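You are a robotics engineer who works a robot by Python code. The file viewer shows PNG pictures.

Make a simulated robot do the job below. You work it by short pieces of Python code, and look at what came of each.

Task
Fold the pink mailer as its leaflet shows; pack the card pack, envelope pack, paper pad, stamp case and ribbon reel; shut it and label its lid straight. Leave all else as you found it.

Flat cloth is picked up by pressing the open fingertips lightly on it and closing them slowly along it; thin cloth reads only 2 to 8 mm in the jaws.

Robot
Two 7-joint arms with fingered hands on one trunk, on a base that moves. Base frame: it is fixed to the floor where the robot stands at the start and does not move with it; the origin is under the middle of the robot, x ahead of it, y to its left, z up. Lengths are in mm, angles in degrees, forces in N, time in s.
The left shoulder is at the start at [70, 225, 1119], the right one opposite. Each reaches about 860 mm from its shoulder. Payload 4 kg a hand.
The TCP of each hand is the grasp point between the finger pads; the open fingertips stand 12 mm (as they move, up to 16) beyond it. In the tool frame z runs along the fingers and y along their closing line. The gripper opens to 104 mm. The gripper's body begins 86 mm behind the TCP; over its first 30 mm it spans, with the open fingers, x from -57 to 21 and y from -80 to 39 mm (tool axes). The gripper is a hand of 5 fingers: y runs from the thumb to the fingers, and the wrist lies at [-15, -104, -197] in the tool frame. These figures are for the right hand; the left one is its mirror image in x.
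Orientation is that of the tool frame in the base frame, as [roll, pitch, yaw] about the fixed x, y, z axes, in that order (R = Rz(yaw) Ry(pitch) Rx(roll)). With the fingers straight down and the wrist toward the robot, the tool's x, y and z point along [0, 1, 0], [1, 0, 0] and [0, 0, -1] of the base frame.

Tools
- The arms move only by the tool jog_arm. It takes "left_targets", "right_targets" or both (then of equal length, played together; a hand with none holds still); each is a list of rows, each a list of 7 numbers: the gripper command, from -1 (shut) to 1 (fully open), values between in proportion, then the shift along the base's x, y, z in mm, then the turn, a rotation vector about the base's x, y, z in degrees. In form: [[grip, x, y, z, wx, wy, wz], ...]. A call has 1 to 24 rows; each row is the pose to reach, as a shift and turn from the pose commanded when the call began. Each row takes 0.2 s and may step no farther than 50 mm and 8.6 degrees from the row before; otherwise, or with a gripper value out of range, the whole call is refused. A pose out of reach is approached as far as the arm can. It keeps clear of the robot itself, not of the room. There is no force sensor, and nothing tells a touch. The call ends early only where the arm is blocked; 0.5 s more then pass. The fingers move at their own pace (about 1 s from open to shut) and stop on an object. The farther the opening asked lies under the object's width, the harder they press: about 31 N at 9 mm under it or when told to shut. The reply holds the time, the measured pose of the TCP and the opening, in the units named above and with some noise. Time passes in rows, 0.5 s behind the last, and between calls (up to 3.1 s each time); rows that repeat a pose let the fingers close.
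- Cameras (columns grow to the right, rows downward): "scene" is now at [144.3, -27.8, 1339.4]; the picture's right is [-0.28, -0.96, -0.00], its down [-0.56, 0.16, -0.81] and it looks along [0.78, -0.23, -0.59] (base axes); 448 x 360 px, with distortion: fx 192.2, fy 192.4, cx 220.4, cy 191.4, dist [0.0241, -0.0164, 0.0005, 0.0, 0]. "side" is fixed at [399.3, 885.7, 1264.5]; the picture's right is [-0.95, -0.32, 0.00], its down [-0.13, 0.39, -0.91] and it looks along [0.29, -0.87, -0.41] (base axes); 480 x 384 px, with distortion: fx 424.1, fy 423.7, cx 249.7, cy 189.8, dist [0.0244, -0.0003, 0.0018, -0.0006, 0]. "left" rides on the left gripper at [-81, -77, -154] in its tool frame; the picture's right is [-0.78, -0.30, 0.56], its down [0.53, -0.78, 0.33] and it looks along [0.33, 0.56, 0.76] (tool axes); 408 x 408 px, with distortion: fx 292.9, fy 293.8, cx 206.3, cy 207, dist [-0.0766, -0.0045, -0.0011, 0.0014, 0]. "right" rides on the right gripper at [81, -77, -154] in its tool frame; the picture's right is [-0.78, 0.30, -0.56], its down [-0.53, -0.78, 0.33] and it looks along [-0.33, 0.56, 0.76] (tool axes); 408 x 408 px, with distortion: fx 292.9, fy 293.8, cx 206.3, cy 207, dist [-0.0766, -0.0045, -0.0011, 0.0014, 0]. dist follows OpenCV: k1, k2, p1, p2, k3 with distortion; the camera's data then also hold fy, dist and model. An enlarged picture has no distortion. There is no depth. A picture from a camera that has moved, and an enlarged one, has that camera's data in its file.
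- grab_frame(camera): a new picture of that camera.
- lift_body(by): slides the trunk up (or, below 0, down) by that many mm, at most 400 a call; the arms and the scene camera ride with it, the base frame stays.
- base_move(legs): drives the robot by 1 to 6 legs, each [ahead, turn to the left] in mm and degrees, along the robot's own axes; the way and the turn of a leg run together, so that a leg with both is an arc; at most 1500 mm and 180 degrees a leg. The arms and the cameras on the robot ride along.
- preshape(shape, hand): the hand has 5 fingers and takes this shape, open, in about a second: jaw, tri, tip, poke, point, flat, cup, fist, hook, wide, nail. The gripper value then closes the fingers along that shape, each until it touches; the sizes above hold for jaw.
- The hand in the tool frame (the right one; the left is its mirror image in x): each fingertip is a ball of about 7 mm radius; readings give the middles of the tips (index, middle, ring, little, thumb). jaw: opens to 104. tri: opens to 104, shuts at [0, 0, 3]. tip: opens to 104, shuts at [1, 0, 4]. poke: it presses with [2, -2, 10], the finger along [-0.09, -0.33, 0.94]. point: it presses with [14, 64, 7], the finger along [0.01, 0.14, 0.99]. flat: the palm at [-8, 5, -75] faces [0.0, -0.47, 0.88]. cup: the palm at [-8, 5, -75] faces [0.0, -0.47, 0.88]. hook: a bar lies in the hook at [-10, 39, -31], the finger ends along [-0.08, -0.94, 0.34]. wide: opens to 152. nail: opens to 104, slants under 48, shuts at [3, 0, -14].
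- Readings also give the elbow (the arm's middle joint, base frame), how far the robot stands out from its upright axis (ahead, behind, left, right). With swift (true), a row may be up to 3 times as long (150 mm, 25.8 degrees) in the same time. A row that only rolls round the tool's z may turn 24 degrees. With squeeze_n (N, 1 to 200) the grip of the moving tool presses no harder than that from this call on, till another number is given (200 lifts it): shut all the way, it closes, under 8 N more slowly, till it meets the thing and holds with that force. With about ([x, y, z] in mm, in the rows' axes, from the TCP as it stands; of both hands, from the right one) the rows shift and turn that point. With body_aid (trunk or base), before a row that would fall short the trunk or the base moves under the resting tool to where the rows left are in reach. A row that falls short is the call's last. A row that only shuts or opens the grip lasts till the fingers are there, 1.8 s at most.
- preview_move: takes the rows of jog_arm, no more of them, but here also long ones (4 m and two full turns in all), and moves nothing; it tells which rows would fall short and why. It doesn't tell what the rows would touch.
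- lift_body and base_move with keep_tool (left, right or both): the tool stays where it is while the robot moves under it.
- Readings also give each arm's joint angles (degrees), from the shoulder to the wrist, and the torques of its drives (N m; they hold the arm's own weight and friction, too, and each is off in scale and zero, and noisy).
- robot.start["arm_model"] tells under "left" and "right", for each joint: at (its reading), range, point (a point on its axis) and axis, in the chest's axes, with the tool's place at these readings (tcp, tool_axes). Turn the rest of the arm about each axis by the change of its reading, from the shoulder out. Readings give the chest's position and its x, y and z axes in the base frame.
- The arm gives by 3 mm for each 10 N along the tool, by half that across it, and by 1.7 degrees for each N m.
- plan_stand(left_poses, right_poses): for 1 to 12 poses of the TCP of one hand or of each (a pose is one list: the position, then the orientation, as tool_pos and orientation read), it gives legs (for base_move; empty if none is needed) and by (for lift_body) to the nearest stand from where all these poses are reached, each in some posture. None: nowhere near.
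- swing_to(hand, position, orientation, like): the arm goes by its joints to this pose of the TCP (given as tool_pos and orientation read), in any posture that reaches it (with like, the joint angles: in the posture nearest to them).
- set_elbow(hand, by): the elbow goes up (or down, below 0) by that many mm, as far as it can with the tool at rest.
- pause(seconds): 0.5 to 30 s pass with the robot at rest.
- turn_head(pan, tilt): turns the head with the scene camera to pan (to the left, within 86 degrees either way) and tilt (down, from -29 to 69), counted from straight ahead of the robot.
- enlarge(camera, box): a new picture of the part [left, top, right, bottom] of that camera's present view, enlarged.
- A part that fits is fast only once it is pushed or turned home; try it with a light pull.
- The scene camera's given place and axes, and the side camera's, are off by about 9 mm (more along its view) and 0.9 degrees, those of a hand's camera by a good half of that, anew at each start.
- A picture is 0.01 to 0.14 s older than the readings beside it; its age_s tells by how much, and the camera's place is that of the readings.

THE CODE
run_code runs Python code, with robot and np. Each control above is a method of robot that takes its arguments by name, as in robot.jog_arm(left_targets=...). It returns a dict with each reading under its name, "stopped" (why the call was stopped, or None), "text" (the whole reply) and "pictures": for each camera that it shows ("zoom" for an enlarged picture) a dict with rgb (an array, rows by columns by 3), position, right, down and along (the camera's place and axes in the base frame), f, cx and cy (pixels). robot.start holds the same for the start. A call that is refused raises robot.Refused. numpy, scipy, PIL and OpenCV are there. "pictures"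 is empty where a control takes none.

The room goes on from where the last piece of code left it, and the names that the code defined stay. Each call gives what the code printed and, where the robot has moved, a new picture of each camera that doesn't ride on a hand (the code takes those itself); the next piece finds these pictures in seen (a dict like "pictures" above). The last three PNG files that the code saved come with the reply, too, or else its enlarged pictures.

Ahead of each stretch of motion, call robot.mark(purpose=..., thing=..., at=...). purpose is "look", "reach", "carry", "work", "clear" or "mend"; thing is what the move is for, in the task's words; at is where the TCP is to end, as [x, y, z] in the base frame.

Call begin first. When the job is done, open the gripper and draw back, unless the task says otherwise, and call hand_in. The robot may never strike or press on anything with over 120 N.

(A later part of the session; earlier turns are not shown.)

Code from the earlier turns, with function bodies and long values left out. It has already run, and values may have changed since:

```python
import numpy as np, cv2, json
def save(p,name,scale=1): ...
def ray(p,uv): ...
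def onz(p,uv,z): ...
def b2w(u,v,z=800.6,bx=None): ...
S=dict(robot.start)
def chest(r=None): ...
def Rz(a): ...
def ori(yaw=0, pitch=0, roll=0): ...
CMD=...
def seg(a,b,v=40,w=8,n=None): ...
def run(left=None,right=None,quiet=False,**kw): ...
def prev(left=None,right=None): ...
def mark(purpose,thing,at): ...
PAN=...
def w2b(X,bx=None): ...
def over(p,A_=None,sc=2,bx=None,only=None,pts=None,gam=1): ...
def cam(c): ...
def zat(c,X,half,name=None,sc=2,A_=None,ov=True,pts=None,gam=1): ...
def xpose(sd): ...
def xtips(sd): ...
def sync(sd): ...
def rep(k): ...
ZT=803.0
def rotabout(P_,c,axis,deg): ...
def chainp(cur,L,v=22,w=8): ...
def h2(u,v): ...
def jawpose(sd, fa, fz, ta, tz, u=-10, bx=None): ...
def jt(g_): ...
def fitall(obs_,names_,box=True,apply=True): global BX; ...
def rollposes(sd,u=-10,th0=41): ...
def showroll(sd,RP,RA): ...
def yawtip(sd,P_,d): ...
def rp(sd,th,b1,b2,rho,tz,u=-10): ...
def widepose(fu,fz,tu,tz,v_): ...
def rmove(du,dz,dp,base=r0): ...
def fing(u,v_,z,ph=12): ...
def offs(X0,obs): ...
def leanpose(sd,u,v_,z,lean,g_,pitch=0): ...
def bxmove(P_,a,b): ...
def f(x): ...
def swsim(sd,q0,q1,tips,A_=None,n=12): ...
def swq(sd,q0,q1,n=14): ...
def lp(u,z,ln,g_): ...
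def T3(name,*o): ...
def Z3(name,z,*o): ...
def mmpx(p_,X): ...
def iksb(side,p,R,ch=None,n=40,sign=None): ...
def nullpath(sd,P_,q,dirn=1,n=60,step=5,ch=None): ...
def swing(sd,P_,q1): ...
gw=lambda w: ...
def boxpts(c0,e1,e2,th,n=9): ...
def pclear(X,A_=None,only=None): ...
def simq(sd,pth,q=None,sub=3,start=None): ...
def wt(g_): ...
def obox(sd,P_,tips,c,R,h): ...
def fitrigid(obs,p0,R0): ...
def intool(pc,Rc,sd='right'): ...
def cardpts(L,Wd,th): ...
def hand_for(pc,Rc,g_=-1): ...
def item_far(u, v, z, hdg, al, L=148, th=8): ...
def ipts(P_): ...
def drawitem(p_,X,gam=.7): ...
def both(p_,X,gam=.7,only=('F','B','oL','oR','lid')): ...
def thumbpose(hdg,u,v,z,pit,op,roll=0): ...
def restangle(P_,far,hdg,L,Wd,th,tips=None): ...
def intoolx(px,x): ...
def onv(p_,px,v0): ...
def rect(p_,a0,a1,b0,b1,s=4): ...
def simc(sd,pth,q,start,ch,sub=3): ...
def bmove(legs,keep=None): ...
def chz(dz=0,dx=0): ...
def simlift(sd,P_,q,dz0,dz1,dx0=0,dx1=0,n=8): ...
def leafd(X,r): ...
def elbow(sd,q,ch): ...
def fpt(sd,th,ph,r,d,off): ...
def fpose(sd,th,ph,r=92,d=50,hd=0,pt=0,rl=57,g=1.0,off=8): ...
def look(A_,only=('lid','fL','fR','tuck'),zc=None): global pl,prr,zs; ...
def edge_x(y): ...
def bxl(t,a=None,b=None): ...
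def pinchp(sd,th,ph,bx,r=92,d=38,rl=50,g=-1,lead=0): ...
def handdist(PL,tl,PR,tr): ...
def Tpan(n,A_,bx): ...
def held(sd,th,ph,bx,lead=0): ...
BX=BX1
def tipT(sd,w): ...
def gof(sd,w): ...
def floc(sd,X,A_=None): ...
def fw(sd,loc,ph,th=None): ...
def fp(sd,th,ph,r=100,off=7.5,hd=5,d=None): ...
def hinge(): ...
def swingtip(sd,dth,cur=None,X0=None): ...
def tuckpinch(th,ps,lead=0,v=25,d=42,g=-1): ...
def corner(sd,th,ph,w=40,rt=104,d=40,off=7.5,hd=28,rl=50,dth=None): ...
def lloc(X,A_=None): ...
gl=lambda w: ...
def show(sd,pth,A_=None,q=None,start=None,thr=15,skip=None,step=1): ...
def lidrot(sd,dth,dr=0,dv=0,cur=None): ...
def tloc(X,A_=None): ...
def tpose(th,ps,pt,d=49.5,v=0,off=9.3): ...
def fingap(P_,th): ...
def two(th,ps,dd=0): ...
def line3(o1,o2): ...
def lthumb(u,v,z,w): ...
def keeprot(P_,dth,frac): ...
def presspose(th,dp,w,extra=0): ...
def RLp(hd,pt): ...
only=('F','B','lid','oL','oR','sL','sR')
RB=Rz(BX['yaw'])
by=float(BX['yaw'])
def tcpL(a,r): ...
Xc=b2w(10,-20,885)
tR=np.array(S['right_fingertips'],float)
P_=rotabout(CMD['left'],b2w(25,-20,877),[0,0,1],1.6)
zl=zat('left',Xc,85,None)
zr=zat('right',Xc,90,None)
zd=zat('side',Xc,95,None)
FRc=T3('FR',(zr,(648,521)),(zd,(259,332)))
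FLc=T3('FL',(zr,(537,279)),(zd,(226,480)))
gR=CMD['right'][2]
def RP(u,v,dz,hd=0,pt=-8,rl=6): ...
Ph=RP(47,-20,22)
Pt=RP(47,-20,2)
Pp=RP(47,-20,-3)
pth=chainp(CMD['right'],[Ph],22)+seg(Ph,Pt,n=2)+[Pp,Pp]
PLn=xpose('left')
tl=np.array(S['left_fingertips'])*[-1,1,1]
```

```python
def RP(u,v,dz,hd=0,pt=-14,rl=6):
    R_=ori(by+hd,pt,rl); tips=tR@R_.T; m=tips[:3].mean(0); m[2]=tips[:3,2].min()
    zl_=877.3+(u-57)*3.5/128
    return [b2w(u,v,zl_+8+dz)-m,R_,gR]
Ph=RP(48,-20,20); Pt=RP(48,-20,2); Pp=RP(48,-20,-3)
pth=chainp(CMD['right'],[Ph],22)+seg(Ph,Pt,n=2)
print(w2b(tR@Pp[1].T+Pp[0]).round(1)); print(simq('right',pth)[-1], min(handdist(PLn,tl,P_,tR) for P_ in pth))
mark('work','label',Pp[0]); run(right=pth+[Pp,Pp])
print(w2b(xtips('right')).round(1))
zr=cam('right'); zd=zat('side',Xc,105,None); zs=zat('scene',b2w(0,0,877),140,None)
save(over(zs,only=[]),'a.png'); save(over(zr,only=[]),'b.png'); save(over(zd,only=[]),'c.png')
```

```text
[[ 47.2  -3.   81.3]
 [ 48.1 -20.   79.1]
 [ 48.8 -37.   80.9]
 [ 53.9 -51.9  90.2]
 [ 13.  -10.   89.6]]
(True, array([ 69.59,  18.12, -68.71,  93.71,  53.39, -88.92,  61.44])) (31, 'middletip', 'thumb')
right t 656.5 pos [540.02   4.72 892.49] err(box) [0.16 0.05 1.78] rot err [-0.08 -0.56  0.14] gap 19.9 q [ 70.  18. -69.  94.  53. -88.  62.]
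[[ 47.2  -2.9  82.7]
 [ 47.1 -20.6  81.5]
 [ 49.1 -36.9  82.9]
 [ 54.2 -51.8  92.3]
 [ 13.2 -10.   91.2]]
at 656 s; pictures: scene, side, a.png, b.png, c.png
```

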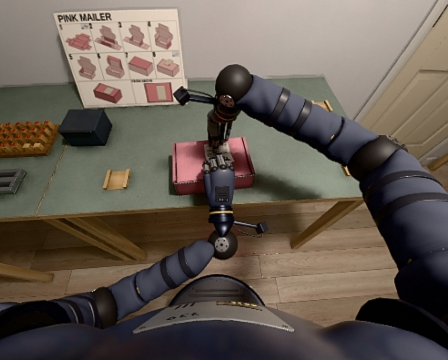

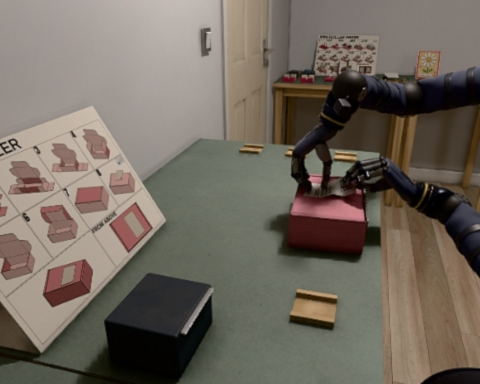

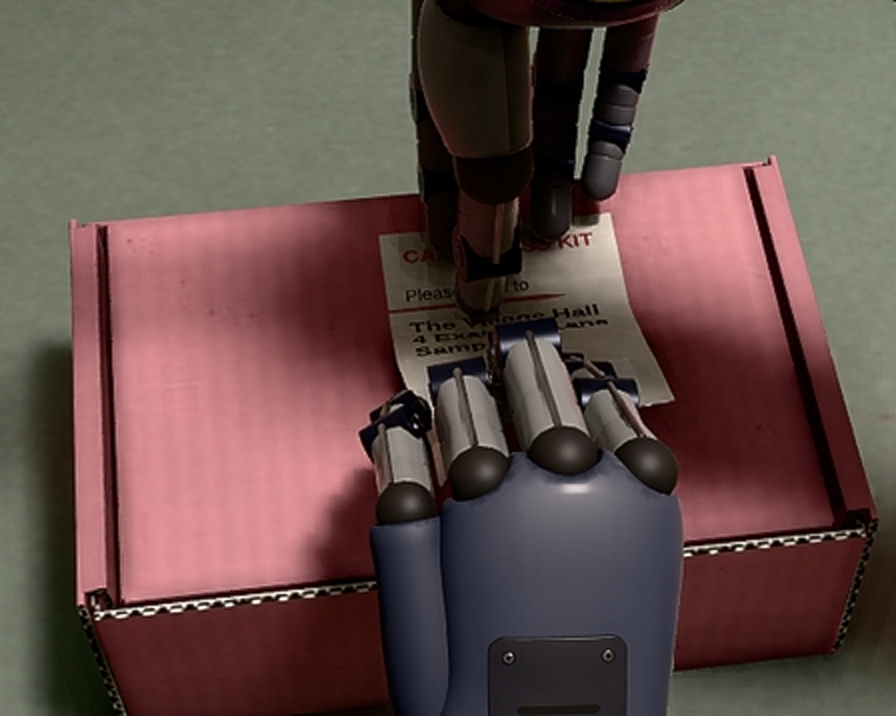

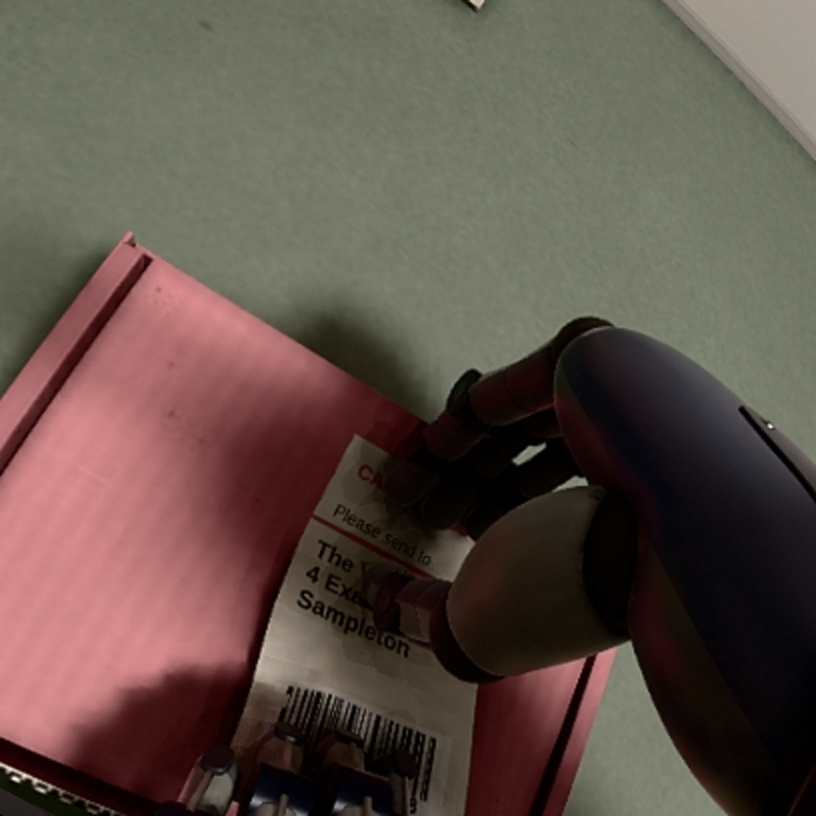

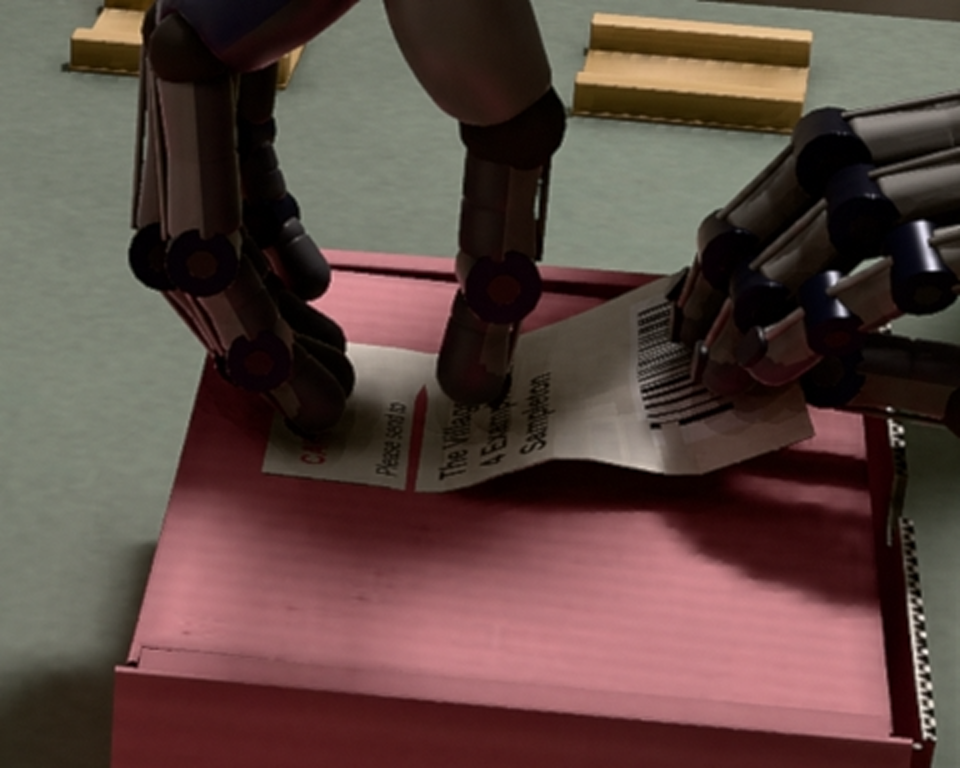

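```python
c0=CMD['left']; yT=c0[1][:,1]; uu=RB[:,0]; vv=RB[:,1]
def LP(w,du,dv=0,dz=0): return [c0[0]+yT*(w/2)+uu*du+vv*dv+[0,0,dz],c0[1],gl(w)]
L_=[LP(8,0,0,1),LP(16,0,0,1),LP(18,-6,0,0),LP(18,-16,0,0),LP(18,-30,0,1),LP(18,-48,6,5),LP(18,-66,22,12),LP(18,-80,46,20),LP(18,-88,72,26)]
show('left',L_); prev(left=L_)
```

```text
l True [   8    9  -62  109   87   65 -103] [-38 -27 105] [121 258 815] {'F': (10, 'thumb'), 'lid': (11, 'thumb'), 'tuck': (15, 'thumb')}
l True [   8    9  -62  109   87   64 -103] [-36 -27 108] [122 257 815] {'F': (12, 'thumb'), 'lid': (13, 'thumb')}
l True [   7    9  -62  110   87   65 -104] [-42 -27 108] [119 257 814] {'F': (11, 'thumb'), 'lid': (12, 'thumb'), 'tuck': (15, 'thumb')}
l True [   6    9  -63  110   86   65 -104] [-52 -27 108] [113 257 813] {'F': (9, 'thumb'), 'lid': (13, 'thumb'), 'tuck': (14, 'thumb')}
l True [   5    9  -65  112   85   66 -105] [-66 -27 109] [105 258 812] {'F': (11, 'thumbtip'), 'lid': (14, 'thumbtip')}
l True [   3   10  -66  114   83   67 -106] [-84 -21 113] [ 93 264 812] {}
l True [   1   13  -67  119   82   68 -107] [-102   -5  120] [ 79 278 813] {}
l True [  -2   17  -67  124   81   68 -108] [-116   19  128] [ 66 301 818] {}
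l True [  -3   21  -67  129   81   69 -108] [-124   45  134] [ 57 327 825] {}
every row is in reach
at 656 s; pictures: scene, side
```

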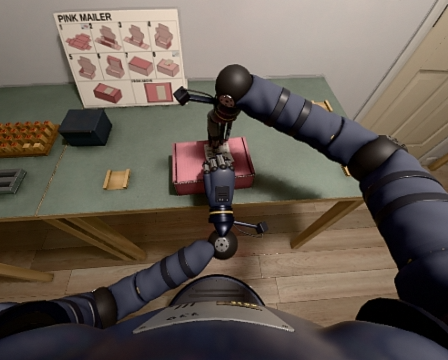

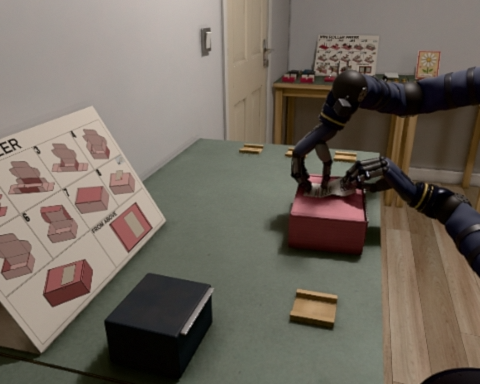

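```python
L_=[LP(8,0,0,1),LP(16,0,0,0),LP(18,-5,0,-1),LP(18,-14,0,-1),LP(18,-28,0,0),LP(18,-46,4,3)]
mark('clear','label',L_[-1][0]); run(left=L_)
zr=cam('right'); zd=zat('side',Xc,105,None); zs=zat('scene',b2w(0,0,877),140,None)
save(over(zs,only=[],gam=.8),'a.png'); save(over(zr,only=[],gam=.8),'b.png'); save(over(zd,only=[],gam=.8),'c.png')
```

```text
left t 658.9 pos [427.96 -22.06 915.09] err(box) [-0.73 -0.19  0.67] rot err [-0.19  0.    0.15] gap 17.3 q [   3.   10.  -66.  114.   83.   68. -106.]
at 659 s; pictures: scene, side, a.png, b.png, c.png
```

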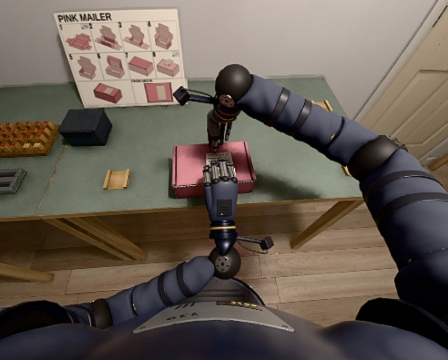

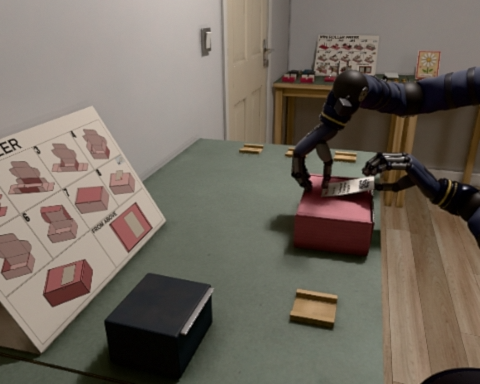

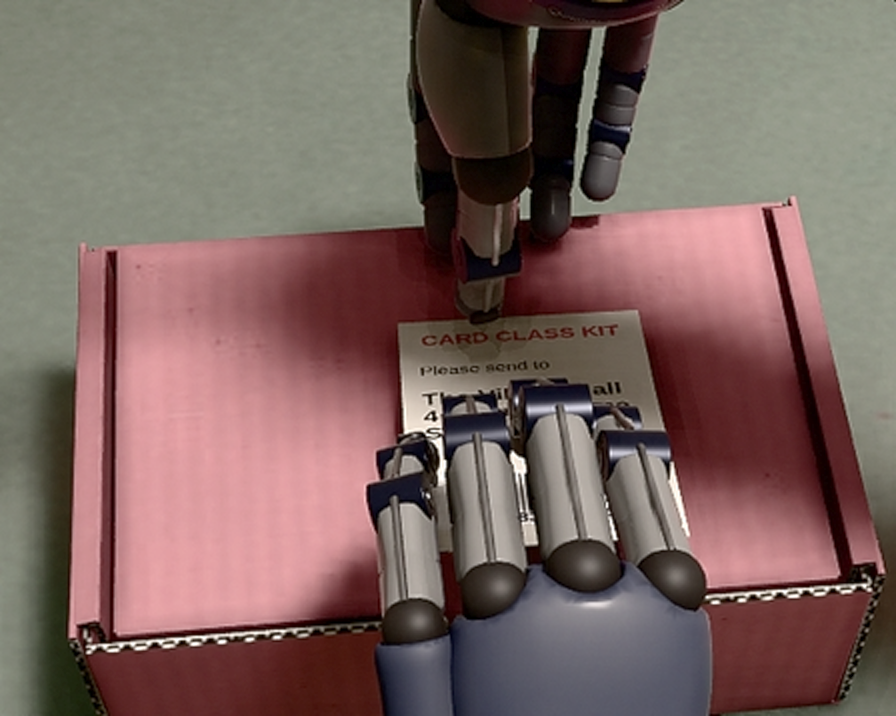

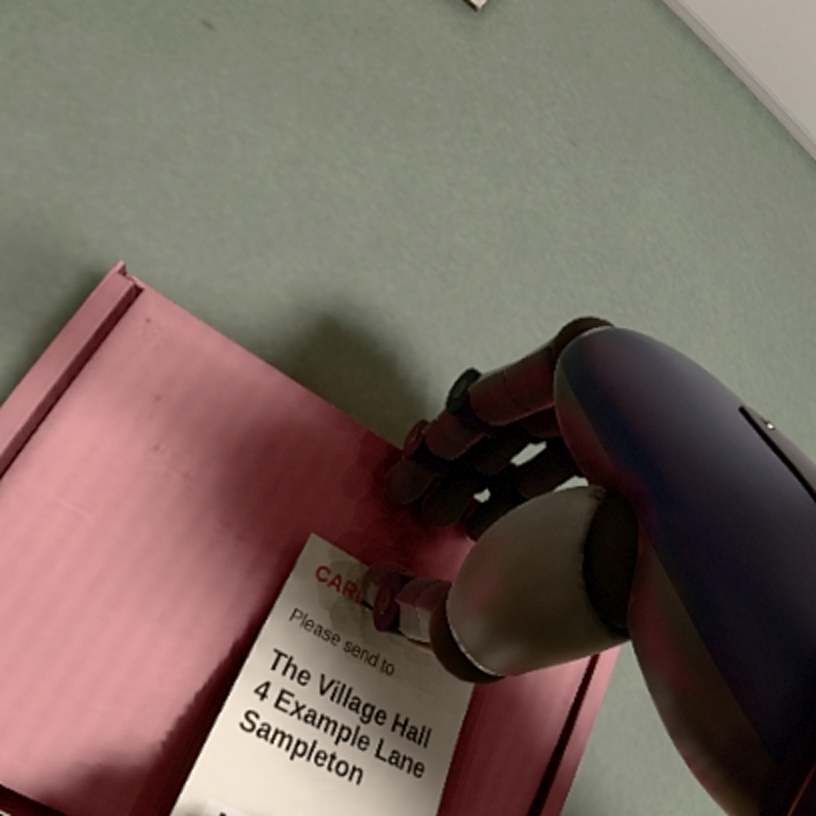

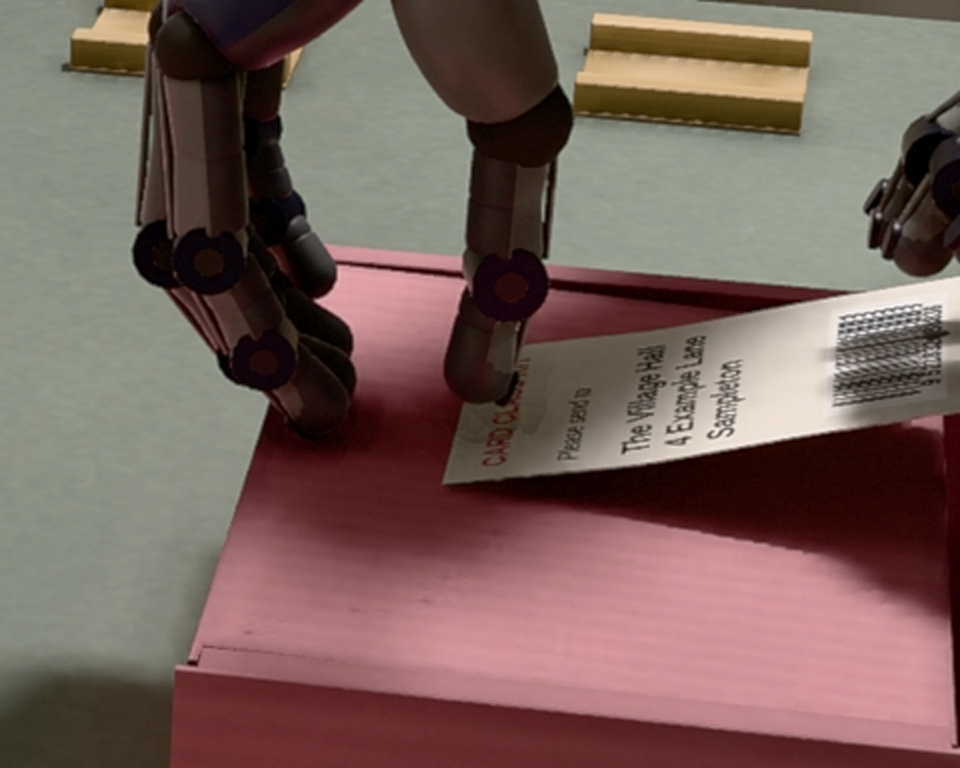

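```python
pL=xpose('left')[0]
zl=zat('left',pL+RB[:,0]*20-[0,0,15],70,None); zd=zat('side',pL+RB[:,0]*20-[0,0,15],90,None); zd2=zat('side',b2w(-15,0,850),170,None)
save(over(zl,only=[],gam=.6),'a.png'); save(over(zd,only=[],gam=.8),'b.png'); save(over(zd2,gam=.8,only=only),'c.png')
print(w2b(xtips('right')).round(1)); print(w2b(xtips('left')).round(1)); rep('right')
```

```text
[[ 44.6  -2.6  83.7]
 [ 44.8 -20.2  81.9]
 [ 47.  -36.8  85. ]
 [ 52.1 -51.7  94.3]
 [ 11.1  -9.9  93.3]]
[[-74.  -31.7 126.1]
 [-73.8 -14.  126.8]
 [-77.    3.4 129.8]
 [-87.6  18.5 136.2]
 [-84.7 -21.9  94. ]]
right t 658.9 pos [537.95   4.6  894.49] err(box) [-1.9   0.18  3.79] rot err [-0.19 -0.43  0.17] gap 19.5 q [ 70.  18. -69.  94.  53. -89.  62.]
at 659 s; pictures: a.png, b.png, c.png
```

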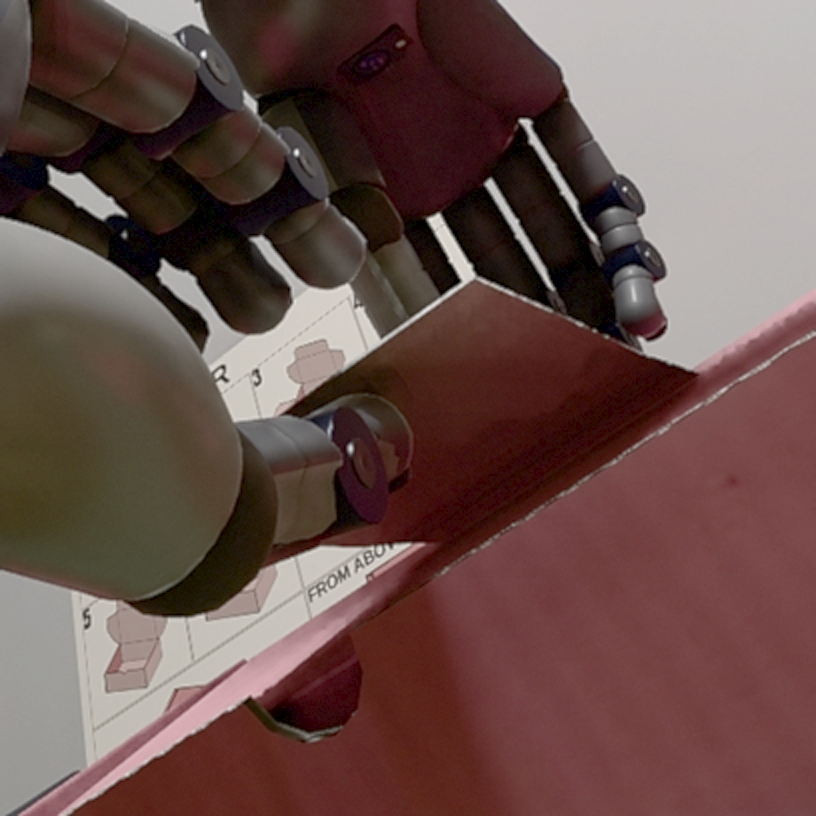

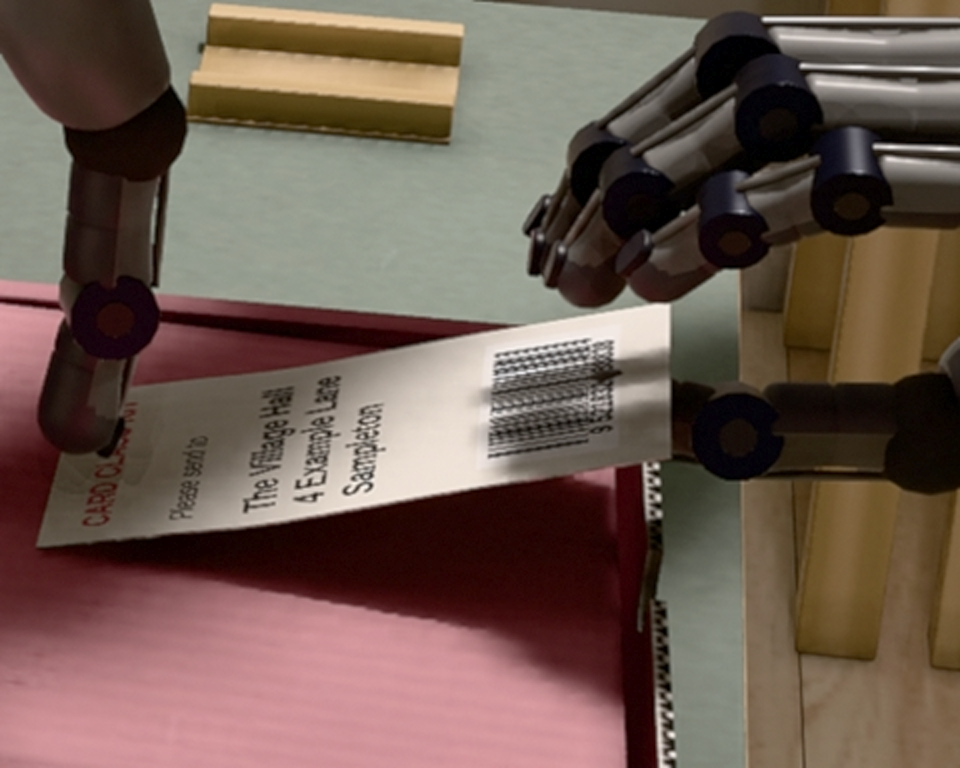

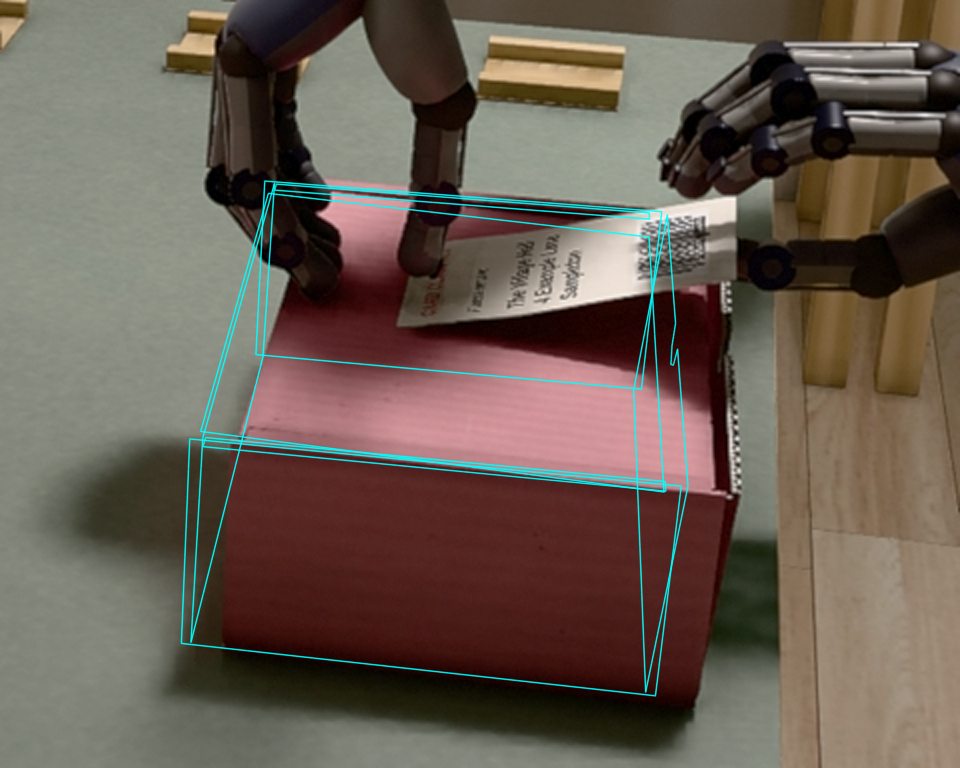

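```python
NRc=T3('NR',(zl,(478,277)),(zd,(670,303)),(zs,(691,537)))
print('NR',w2b(NRc).round(1))
FLc=T3('FL',(zd,(38,547)),(zs,(398,323)),(zr,(312,533))); print('FL',w2b(FLc).round(1))
print('FR',w2b(onz(zs,h2(638,310),877)).round(1),'FL',w2b(onz(zs,h2(398,323),877)).round(1))
# left edge profile in the plane v=const
def onv(p_,px,v):
    o,d=ray(p_,h2(*px)); ob=w2b(o); db=d@RB; return ob+db*(v-ob[1])/db[1]
vL=w2b(FLc)[1]
print([onv(zd,px,vL).round(1).tolist() for px in [(38,547),(120,541),(200,535),(300,519),(400,500),(480,484),(560,470),(671,457)]])
vR=w2b(NRc)[1]
print([onv(zd,px,vR).round(1).tolist() for px in [(135,385),(250,375),(350,358),(450,338),(550,318),(670,303)]])
obs=[(zs,h2(81,245),'oL',[76,191.5,-3]),(zs,h2(794,198),'oR',[76,-191.5,-3]),(zs,h2(69,638),'oL',[-76,191.5,-3]),(zs,h2(884,572),'oR',[-76,-191.5,-3]),
     (zr,h2(121,262),'oL',[76,191.5,-3]),(zd2,h2(226,447),'oL',[76,191.5,-3]),(zd2,h2(727,496),'oL',[-76,191.5,-3])]
BX_old=dict(BX); fitall(obs,[],apply=False)
z3=zat('left',w2b(0*NRc)*0+xtips('left')[4],28,None); save(over(z3,only=[],gam=.5),'a.png')
z4=zat('side',xtips('left')[4],40,None); save(over(z4,only=[],gam=.7),'b.png')
```

```text
NR [418.2 -55.1 906.9] [2.0, 1.6, 1.3]
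NR [-96.2 -55.2 103.9]
FL [521.4  28.7 878.4] [0.6, 0.9, 1.0]
FL [16.  16.3 75.4]
FR [ 14.9 -60.   74. ] FL [18.4 16.1 74. ]
[[16.3, 16.3, 74.8], [1.4, 16.3, 77.5], [-12.9, 16.3, 80.0], [-30.5, 16.3, 84.9], [-47.9, 16.3, 90.4], [-61.6, 16.3, 94.8], [-75.2, 16.3, 98.9], [-94.1, 16.3, 103.2]]
[[1.9, -55.2, 79.4], [-20.0, -55.2, 83.4], [-38.7, -55.2, 88.6], [-57.2, -55.2, 94.4], [-75.4, -55.2, 100.2], [-97.2, -55.2, 105.1]]
BX [492.2   8.7   5.2] {} res [0.5 0.5 1.  1.  2.8 1.4 0.9]
at 659 s; pictures: a.png, b.png
```

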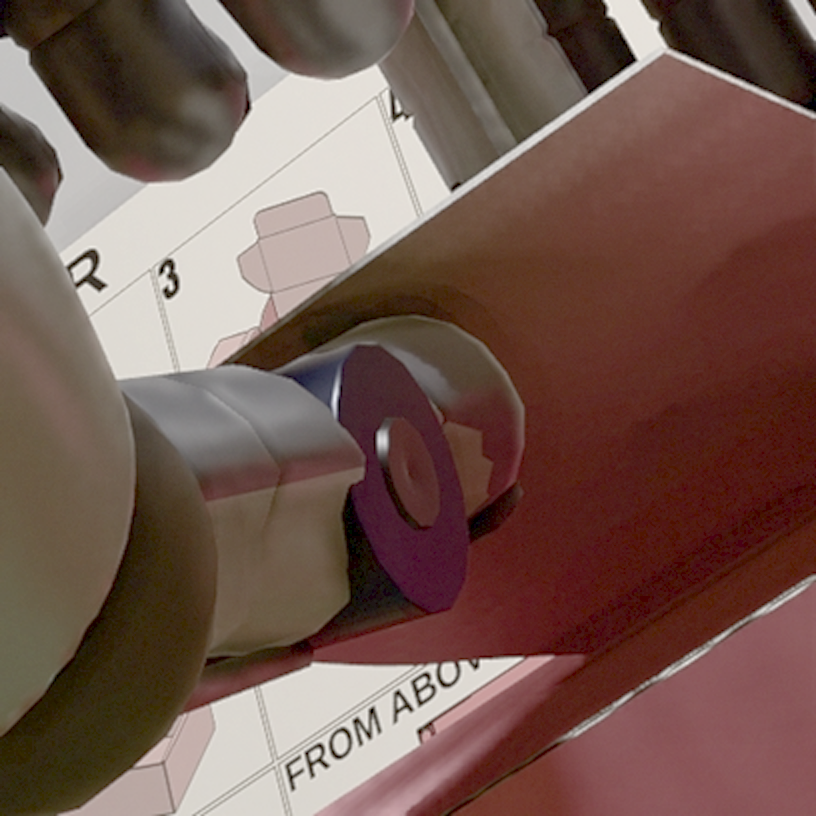

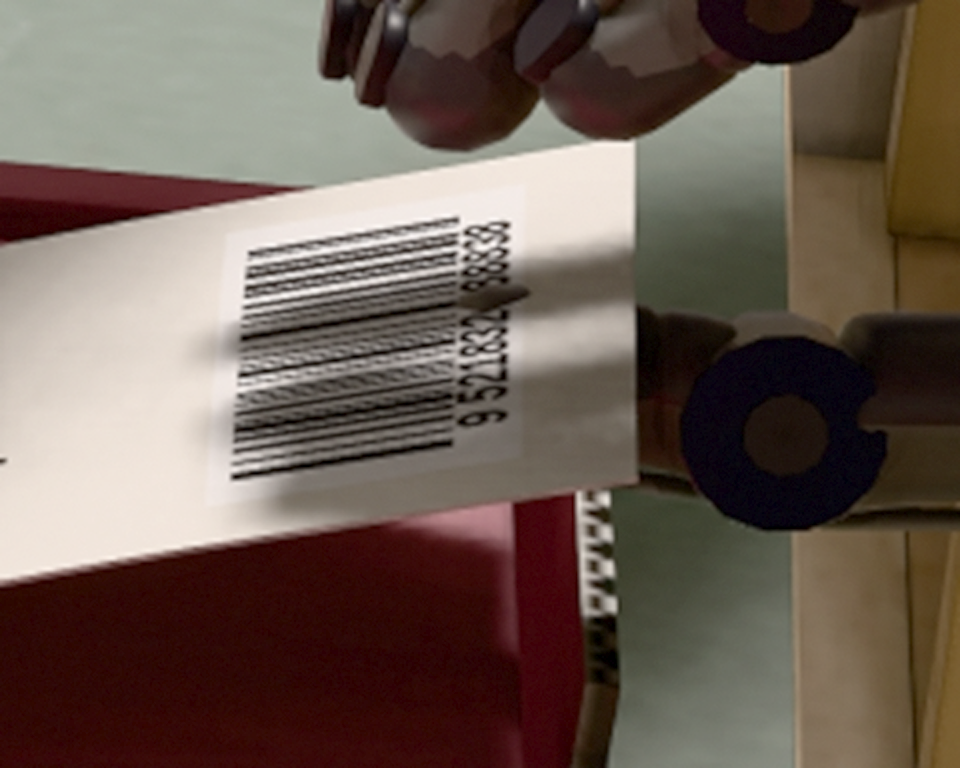

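```python
fitall(obs,[],apply=True); RB=Rz(BX['yaw']); by=float(BX['yaw']); uu=RB[:,0]; vv=RB[:,1]
print({k:np.round(PAN[k][2],0).tolist() for k in ('fL',)})
c=CMD['right']; U1=[c[0]+[0,0,10],c[1],gR]; U2=[c[0]+[0,0,28],c[1],gR]
HV=[b2w(35,-75,930),ori(by+70,0,6),gR]
pth=[U1,U2]+seg(U2,HV,22)
show('right',pth,step=2); PLn=xpose('left'); tl=np.array(S['left_fingertips'])*[-1,1,1]
print(min(handdist(PLn,tl,P_,tR) for P_ in pth))
for hd in (80,90):
    P_=[b2w(12,-20,888),ori(by+hd,0,6),gR]; o=simq('right',pth+seg(HV,P_,20)); print(hd,o[-1], w2b(tR@P_[1].T+P_[0]).round().tolist(), handdist([PLn[0]+uu*32-[0,0,6],PLn[1]],tl,P_,tR))
prev(right=pth)
```

```text
BX [492.2   8.7   5.2] {} res [0.5 0.5 1.  1.  2.8 1.4 0.9]
{'fL': [[152.0, 106.0], [288.0, 106.0], [265.0, 171.0], [214.0, 171.0], [182.0, 151.0], [163.0, 132.0], [155.0, 119.0]]}
r True [ 70  18 -69  94  54 -89  61] [47 -8 98] [ 366 -313 1039] {'B': (8, 'middletip'), 'lid': (4, 'middletip')}
r True [ 71  21 -67  96  58 -87  54] [ 46 -16 117] [ 364 -326 1046] {}
r True [ 70  25 -65  97  64 -81  36] [ 43 -31 119] [ 353 -351 1043] {}
r True [ 69  29 -63  96  72 -76  17] [ 40 -45 122] [ 343 -370 1040] {}
r True [ 68  31 -61  94  81 -74  -3] [ 38 -60 124] [ 336 -381 1037] {}
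r True [ 67  32 -58  90  90 -77 -23] [ 35 -75 127] [ 333 -385 1035] {}
(68, 'indextip', 'thumb')
80 (True, array([ 63.81,  25.35, -61.88,  89.06,  88.71, -74.98, -29.09])) [[9.0, -2.0, 83.0], [26.0, -4.0, 81.0], [42.0, -7.0, 82.0], [58.0, -8.0, 93.0], [9.0, -38.0, 82.0]] (23, 'indextip', 'thumb')
90 (True, array([ 64.96,  22.68, -61.8 ,  83.74,  93.32, -79.82, -40.54])) [[6.0, -3.0, 83.0], [23.0, -2.0, 81.0], [40.0, -2.0, 82.0], [55.0, 0.0, 93.0], [12.0, -38.0, 82.0]] (24, 'ringtip', 'index')
every row is in reach
at 659 s; pictures: scene, side
```

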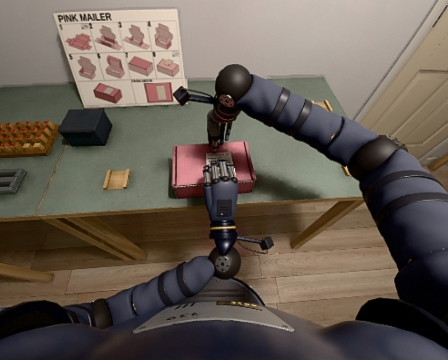

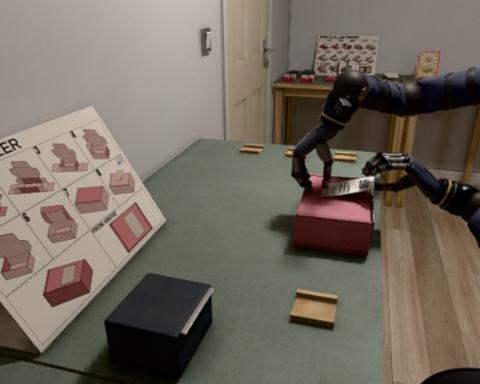

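```python
c=CMD['left']; th=xtips('left')[4]
P_=rotabout(c,th,[0,0,1],1.4); P_[0]=P_[0]+uu*24
pl_=[c,c]+seg(c,P_,n=6)
mark('mend','label',P_[0]); run(left=pl_,right=pth)
Xc=b2w(0,-20,885)
zl=zat('left',Xc,85,None); zr=cam('right'); zd=zat('side',b2w(0,0,865),130,None); zs=zat('scene',b2w(0,0,877),140,None)
save(over(zs,only=[],gam=.8),'a.png'); save(np.hstack([over(zl,only=[],gam=.7),over(zr,only=[])]),'b.png'); save(over(zd,only=[]),'c.png')
print(w2b(xtips('left')).round(1))
```

```text
left t 662.2 pos [452.58 -19.49 916.93] err(box) [-0.    0.04  2.51] rot err [-0.17 -0.01  0.15] gap 20.1 q [   5.    8.  -64.  111.   85.   67. -105.]
right t 662.2 pos [533.7  -63.85 929.17] err(box) [-0.29 -0.99 -0.83] rot err [0.34 0.09 0.08] gap 19.0 q [ 67.  32. -59.  90.  90. -76. -23.]
[[-33.  -32.2 127.9]
 [-33.6 -14.5 128.7]
 [-37.6   2.7 131.7]
 [-48.9  17.3 138. ]
 [-45.  -22.7  94.8]]
at 662 s; pictures: scene, side, a.png, b.png, c.png
```

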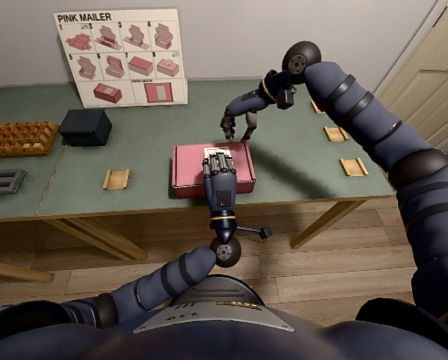

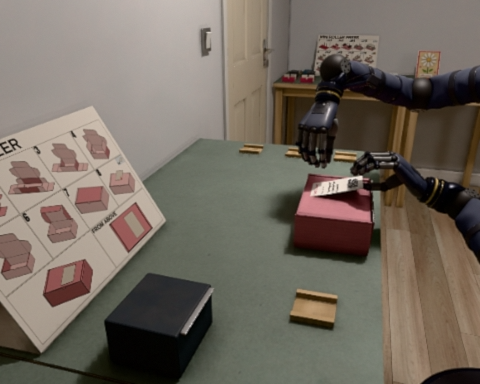

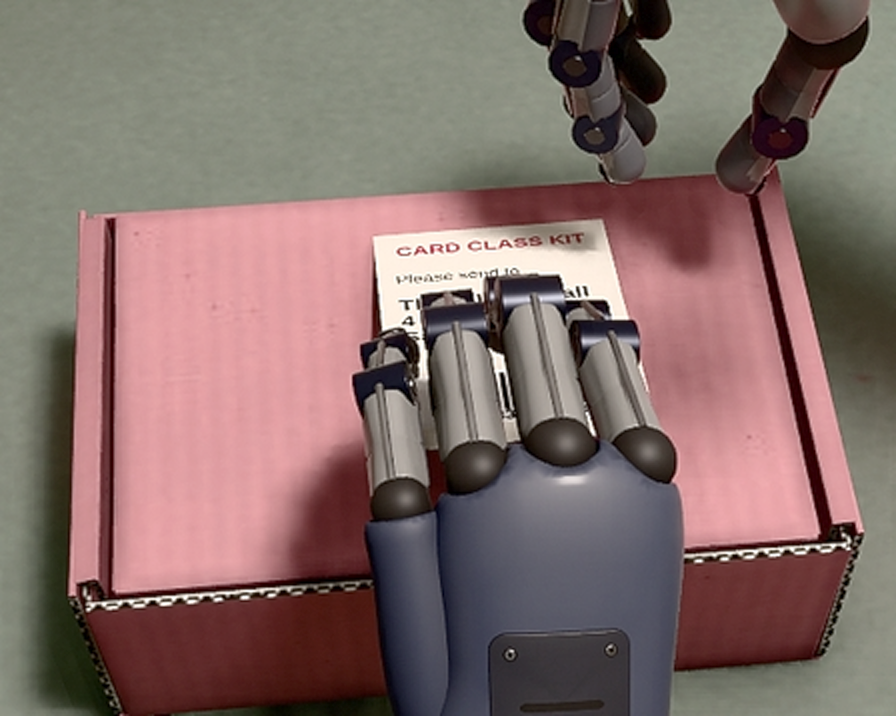

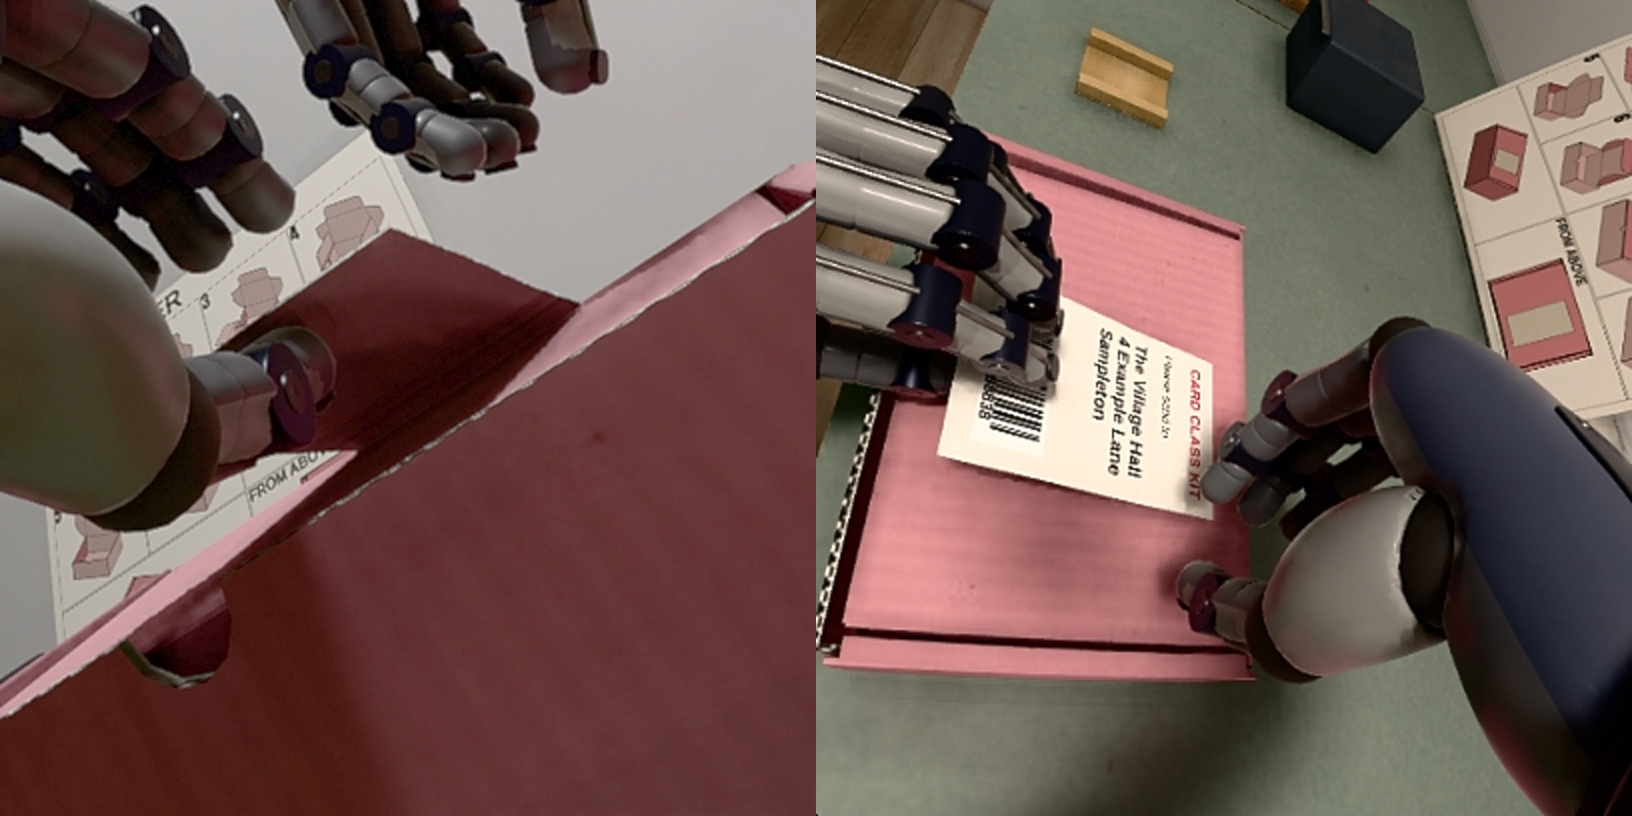

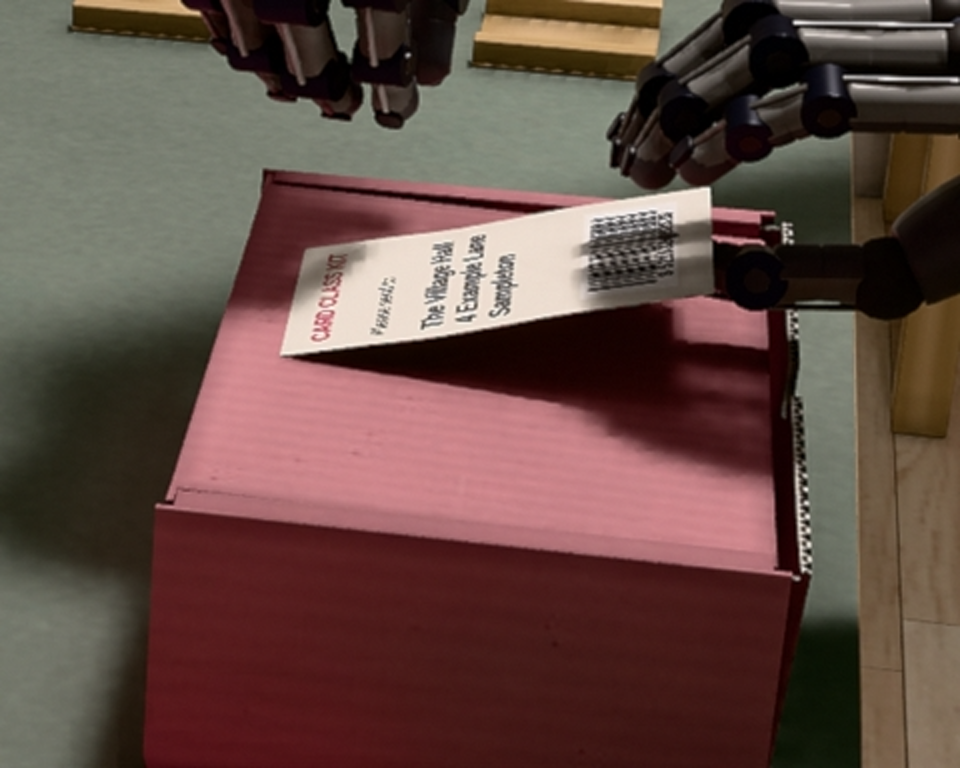

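```python
obs=[(zs,h2(81,212),'oL',[76,191.5,-3]),(zs,h2(69,598),'oL',[-76,191.5,-3]),(zs,h2(863,531),'oR',[-76,-191.5,-3]),
     (zr,h2(429,226),'oL',[76,191.5,-3]),(zr,h2(439,680),'oR',[76,-191.5,-3]),(zr,h2(8,663),'oR',[-76,-191.5,-3]),
     (zd,h2(156,506),'oL',[76,191.5,-3]),(zd,h2(800,577),'oL',[-76,191.5,-3]),(zd,h2(264,170),'oR',[76,-191.5,-3])]
fitall(obs,[],apply=True); RB=Rz(BX['yaw']); by=float(BX['yaw']); uu=RB[:,0]; vv=RB[:,1]
FRc=T3('FR',(zr,(396,519)),(zd,(305,247)),(zs,(603,219))); FLc=T3('FL',(zr,(395,364)),(zd,(280,355)),(zs,(373,236))); NRc=T3('NR',(zr,(122,455)),(zd,(711,187)),(zl,(393,229)))
for n,X in (('FR',FRc),('FL',FLc),('NR',NRc)): print(n,w2b(X).round(1))
print('right',[w2b(onz(zr,h2(*u),877.3)).round(1)[:2] for u in [(396,519),(395,364),(428,241),(430,400),(433,600)]])
print('scene',[w2b(onz(zs,h2(*u),877.3)).round(1)[:2] for u in [(603,219),(373,236),(116,213),(430,193),(700,177)]])
print(w2b(xtips('left')[4]).round(1))
```

```text
BX [491.6   7.8   5. ] {} res [0.5 0.9 2.1 0.5 2.4 1.6 0.6 2.1 0.4]
FR [552.4 -42.3 877.8] [1.5, 0.8, 1.0]
FL [545.1  33.6 877.4] [1.5, 0.4, 1.4]
NR [442.6 -53.2 906.3] [1.3, 0.8, 1.4]
FR [ 56.2 -55.3  74.8]
FL [55.6 20.9 74.4]
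NR [-54.1 -56.5 103.3]
right [array([ 55. , -56.1]), array([54.6, 19.4]), array([ 75. , 104.9]), array([73.3,  4.5]), array([ 71.9, -88.2])]
scene [array([ 57.5, -54.6]), array([56.8, 22. ]), array([ 74.8, 106.3]), array([74.4,  1.8]), array([ 73.5, -89.7])]
[-44.2 -22.1  94.8]
at 662 s; pictures: none, as the robot has not moved
```

```python
p0,R0_=xpose('left'); th=xtips('left')[4]; cur=[p0,R0_,CMD['left'][2]]
Q1=rotabout(cur,th,[0,0,1],-1.0); Q1[0]=Q1[0]+vv*-1.0+uu*0.5
J0=np.array([-25.6,-19.5,96.9]); E=np.array([56.4,-19.5,74.6]); J1=np.array([-28.8,-19.5,76.5])
a0=np.arctan2(J0[2]-E[2],E[0]-J0[0]); r0=np.linalg.norm(J0-E); a1=np.arctan2(J1[2]-E[2],E[0]-J1[0]); r1=np.linalg.norm(J1-E)
B=lambda x:b2w(x[0],x[1],x[2]+ZT)
def LQ(s,deg=32):
    a=a0+(a1-a0)*s; r=r0+(r1-r0)*s; J=E+[-r*np.cos(a),0,r*np.sin(a)]
    P_=rotabout(Q1,B(J0),vv,deg*s); P_[0]=P_[0]+B(J)-B(J0); return P_
L_=[Q1]+[LQ(s) for s in np.linspace(0,1,7)[1:]]
tl0=np.array(S['left_fingertips']); tl=tl0*[-1,1,1]
show('left',L_); print(w2b(tl0@L_[-1][1].T+L_[-1][0]).round(1))
def RP(u,v,dz,hd=90,pt=0,rl=6):
    R_=ori(by+hd,pt,rl); tips=tR@R_.T; m=tips[:3].mean(0); m[2]=tips[:3,2].min()
    zl_=877.3+(u-57)*3.5/128
    return [b2w(u,v,zl_+8+dz)-m,R_,gR]
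for hd in (70,80,90):
    P_=RP(31,-3,0,hd); print(hd,w2b(tR@P_[1].T+P_[0]).round().tolist(),handdist(L_[-1],tl,P_,tR))
print(handdist(L_[-1],tl,CMD['right'],tR))
sync('left'); prev(left=L_)
```

```text
l True [   6    9  -64  112   85   66 -105] [-41 -25 114] [109 257 813] {}
l True [   4    7  -62  115   92   65 -111] [-40 -25 112] [102 248 812] {}
l True [   3    6  -60  117   98   65 -117] [-39 -25 110] [ 97 238 811] {'lid': (14, 'thumbtip')}
l True [   3    4  -58  119  105   66 -124] [-38 -25 107] [ 94 227 810] {'lid': (12, 'thumbtip')}
l True [   3    1  -56  121  111   68 -130] [-36 -25 105] [ 95 215 810] {'lid': (10, 'thumbtip')}
l True [   3   -1  -55  122  117   70 -136] [-35 -25 102] [ 97 202 811] {'lid': (8, 'thumbtip')}
l True [   4   -3  -52  123  123   74 -141] [-33 -25  99] [102 188 813] {'lid': (6, 'thumbtip')}
[[-17.6 -32.8 106.1]
 [-17.5 -15.  106.9]
 [-19.1   2.2 111.5]
 [-25.2  16.9 122.7]
 [-45.3 -23.1  84.3]]
70 [[15.0, 2.0, 84.0], [31.0, -3.0, 82.0], [47.0, -9.0, 84.0], [62.0, -12.0, 94.0], [9.0, -33.0, 83.0]] (11, 'indextip', 'thumb')
80 [[14.0, -1.0, 84.0], [31.0, -3.0, 82.0], [48.0, -6.0, 84.0], [63.0, -6.0, 94.0], [14.0, -36.0, 83.0]] (19, 'indextip', 'thumb')
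90 [[14.0, -4.0, 84.0], [31.0, -3.0, 82.0], [48.0, -3.0, 84.0], [63.0, -0.0, 94.0], [20.0, -39.0, 83.0]] (20, 'ringtip', 'index')
(45, 'index', 'indextip')
every row is in reach
at 662 s; pictures: scene, side
```

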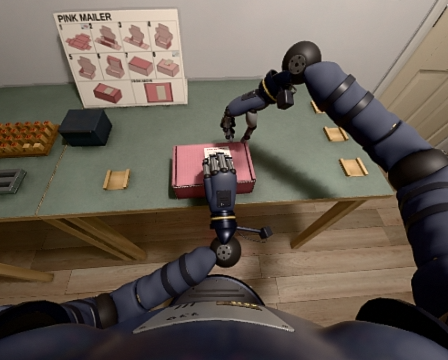

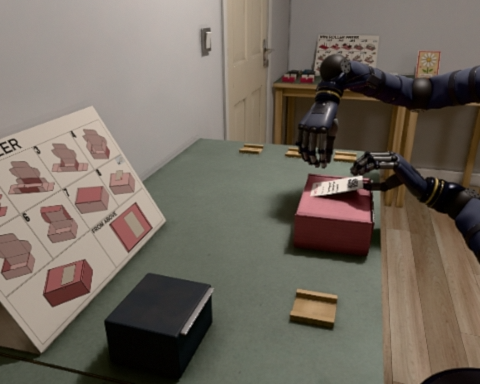

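```python
mark('mend','label',L_[-1][0]); run(left=L_)
def pics():
    global zl,zr,zd,zs
    zl=zat('left',b2w(-25,-20,885),70,None); zr=cam('right'); zd=zat('side',b2w(0,-10,875),105,None); zs=zat('scene',b2w(0,0,877),140,None)
    save(over(zs,only=[],gam=.8),'a.png'); save(np.hstack([over(zl,only=[],gam=.7),over(zr,only=[],gam=.9)]),'b.png'); save(over(zd,only=[],gam=.8),'c.png')
pics(); print(w2b(xtips('left')).round(1))
```

```text
left t 664.1 pos [459.55 -19.44 901.97] err(box) [-1.65  0.49 -0.  ] rot err [ 0.24 -0.46 -0.41] gap 21.0 q [   6.   -1.  -55.  123.  124.   76. -138.]
[[-19.4 -32.4 106.2]
 [-19.2 -14.7 107.1]
 [-19.4   2.  110.6]
 [-26.7  17.3 122.9]
 [-47.  -22.4  83.5]]
at 664 s; pictures: scene, side, a.png, b.png, c.png
```

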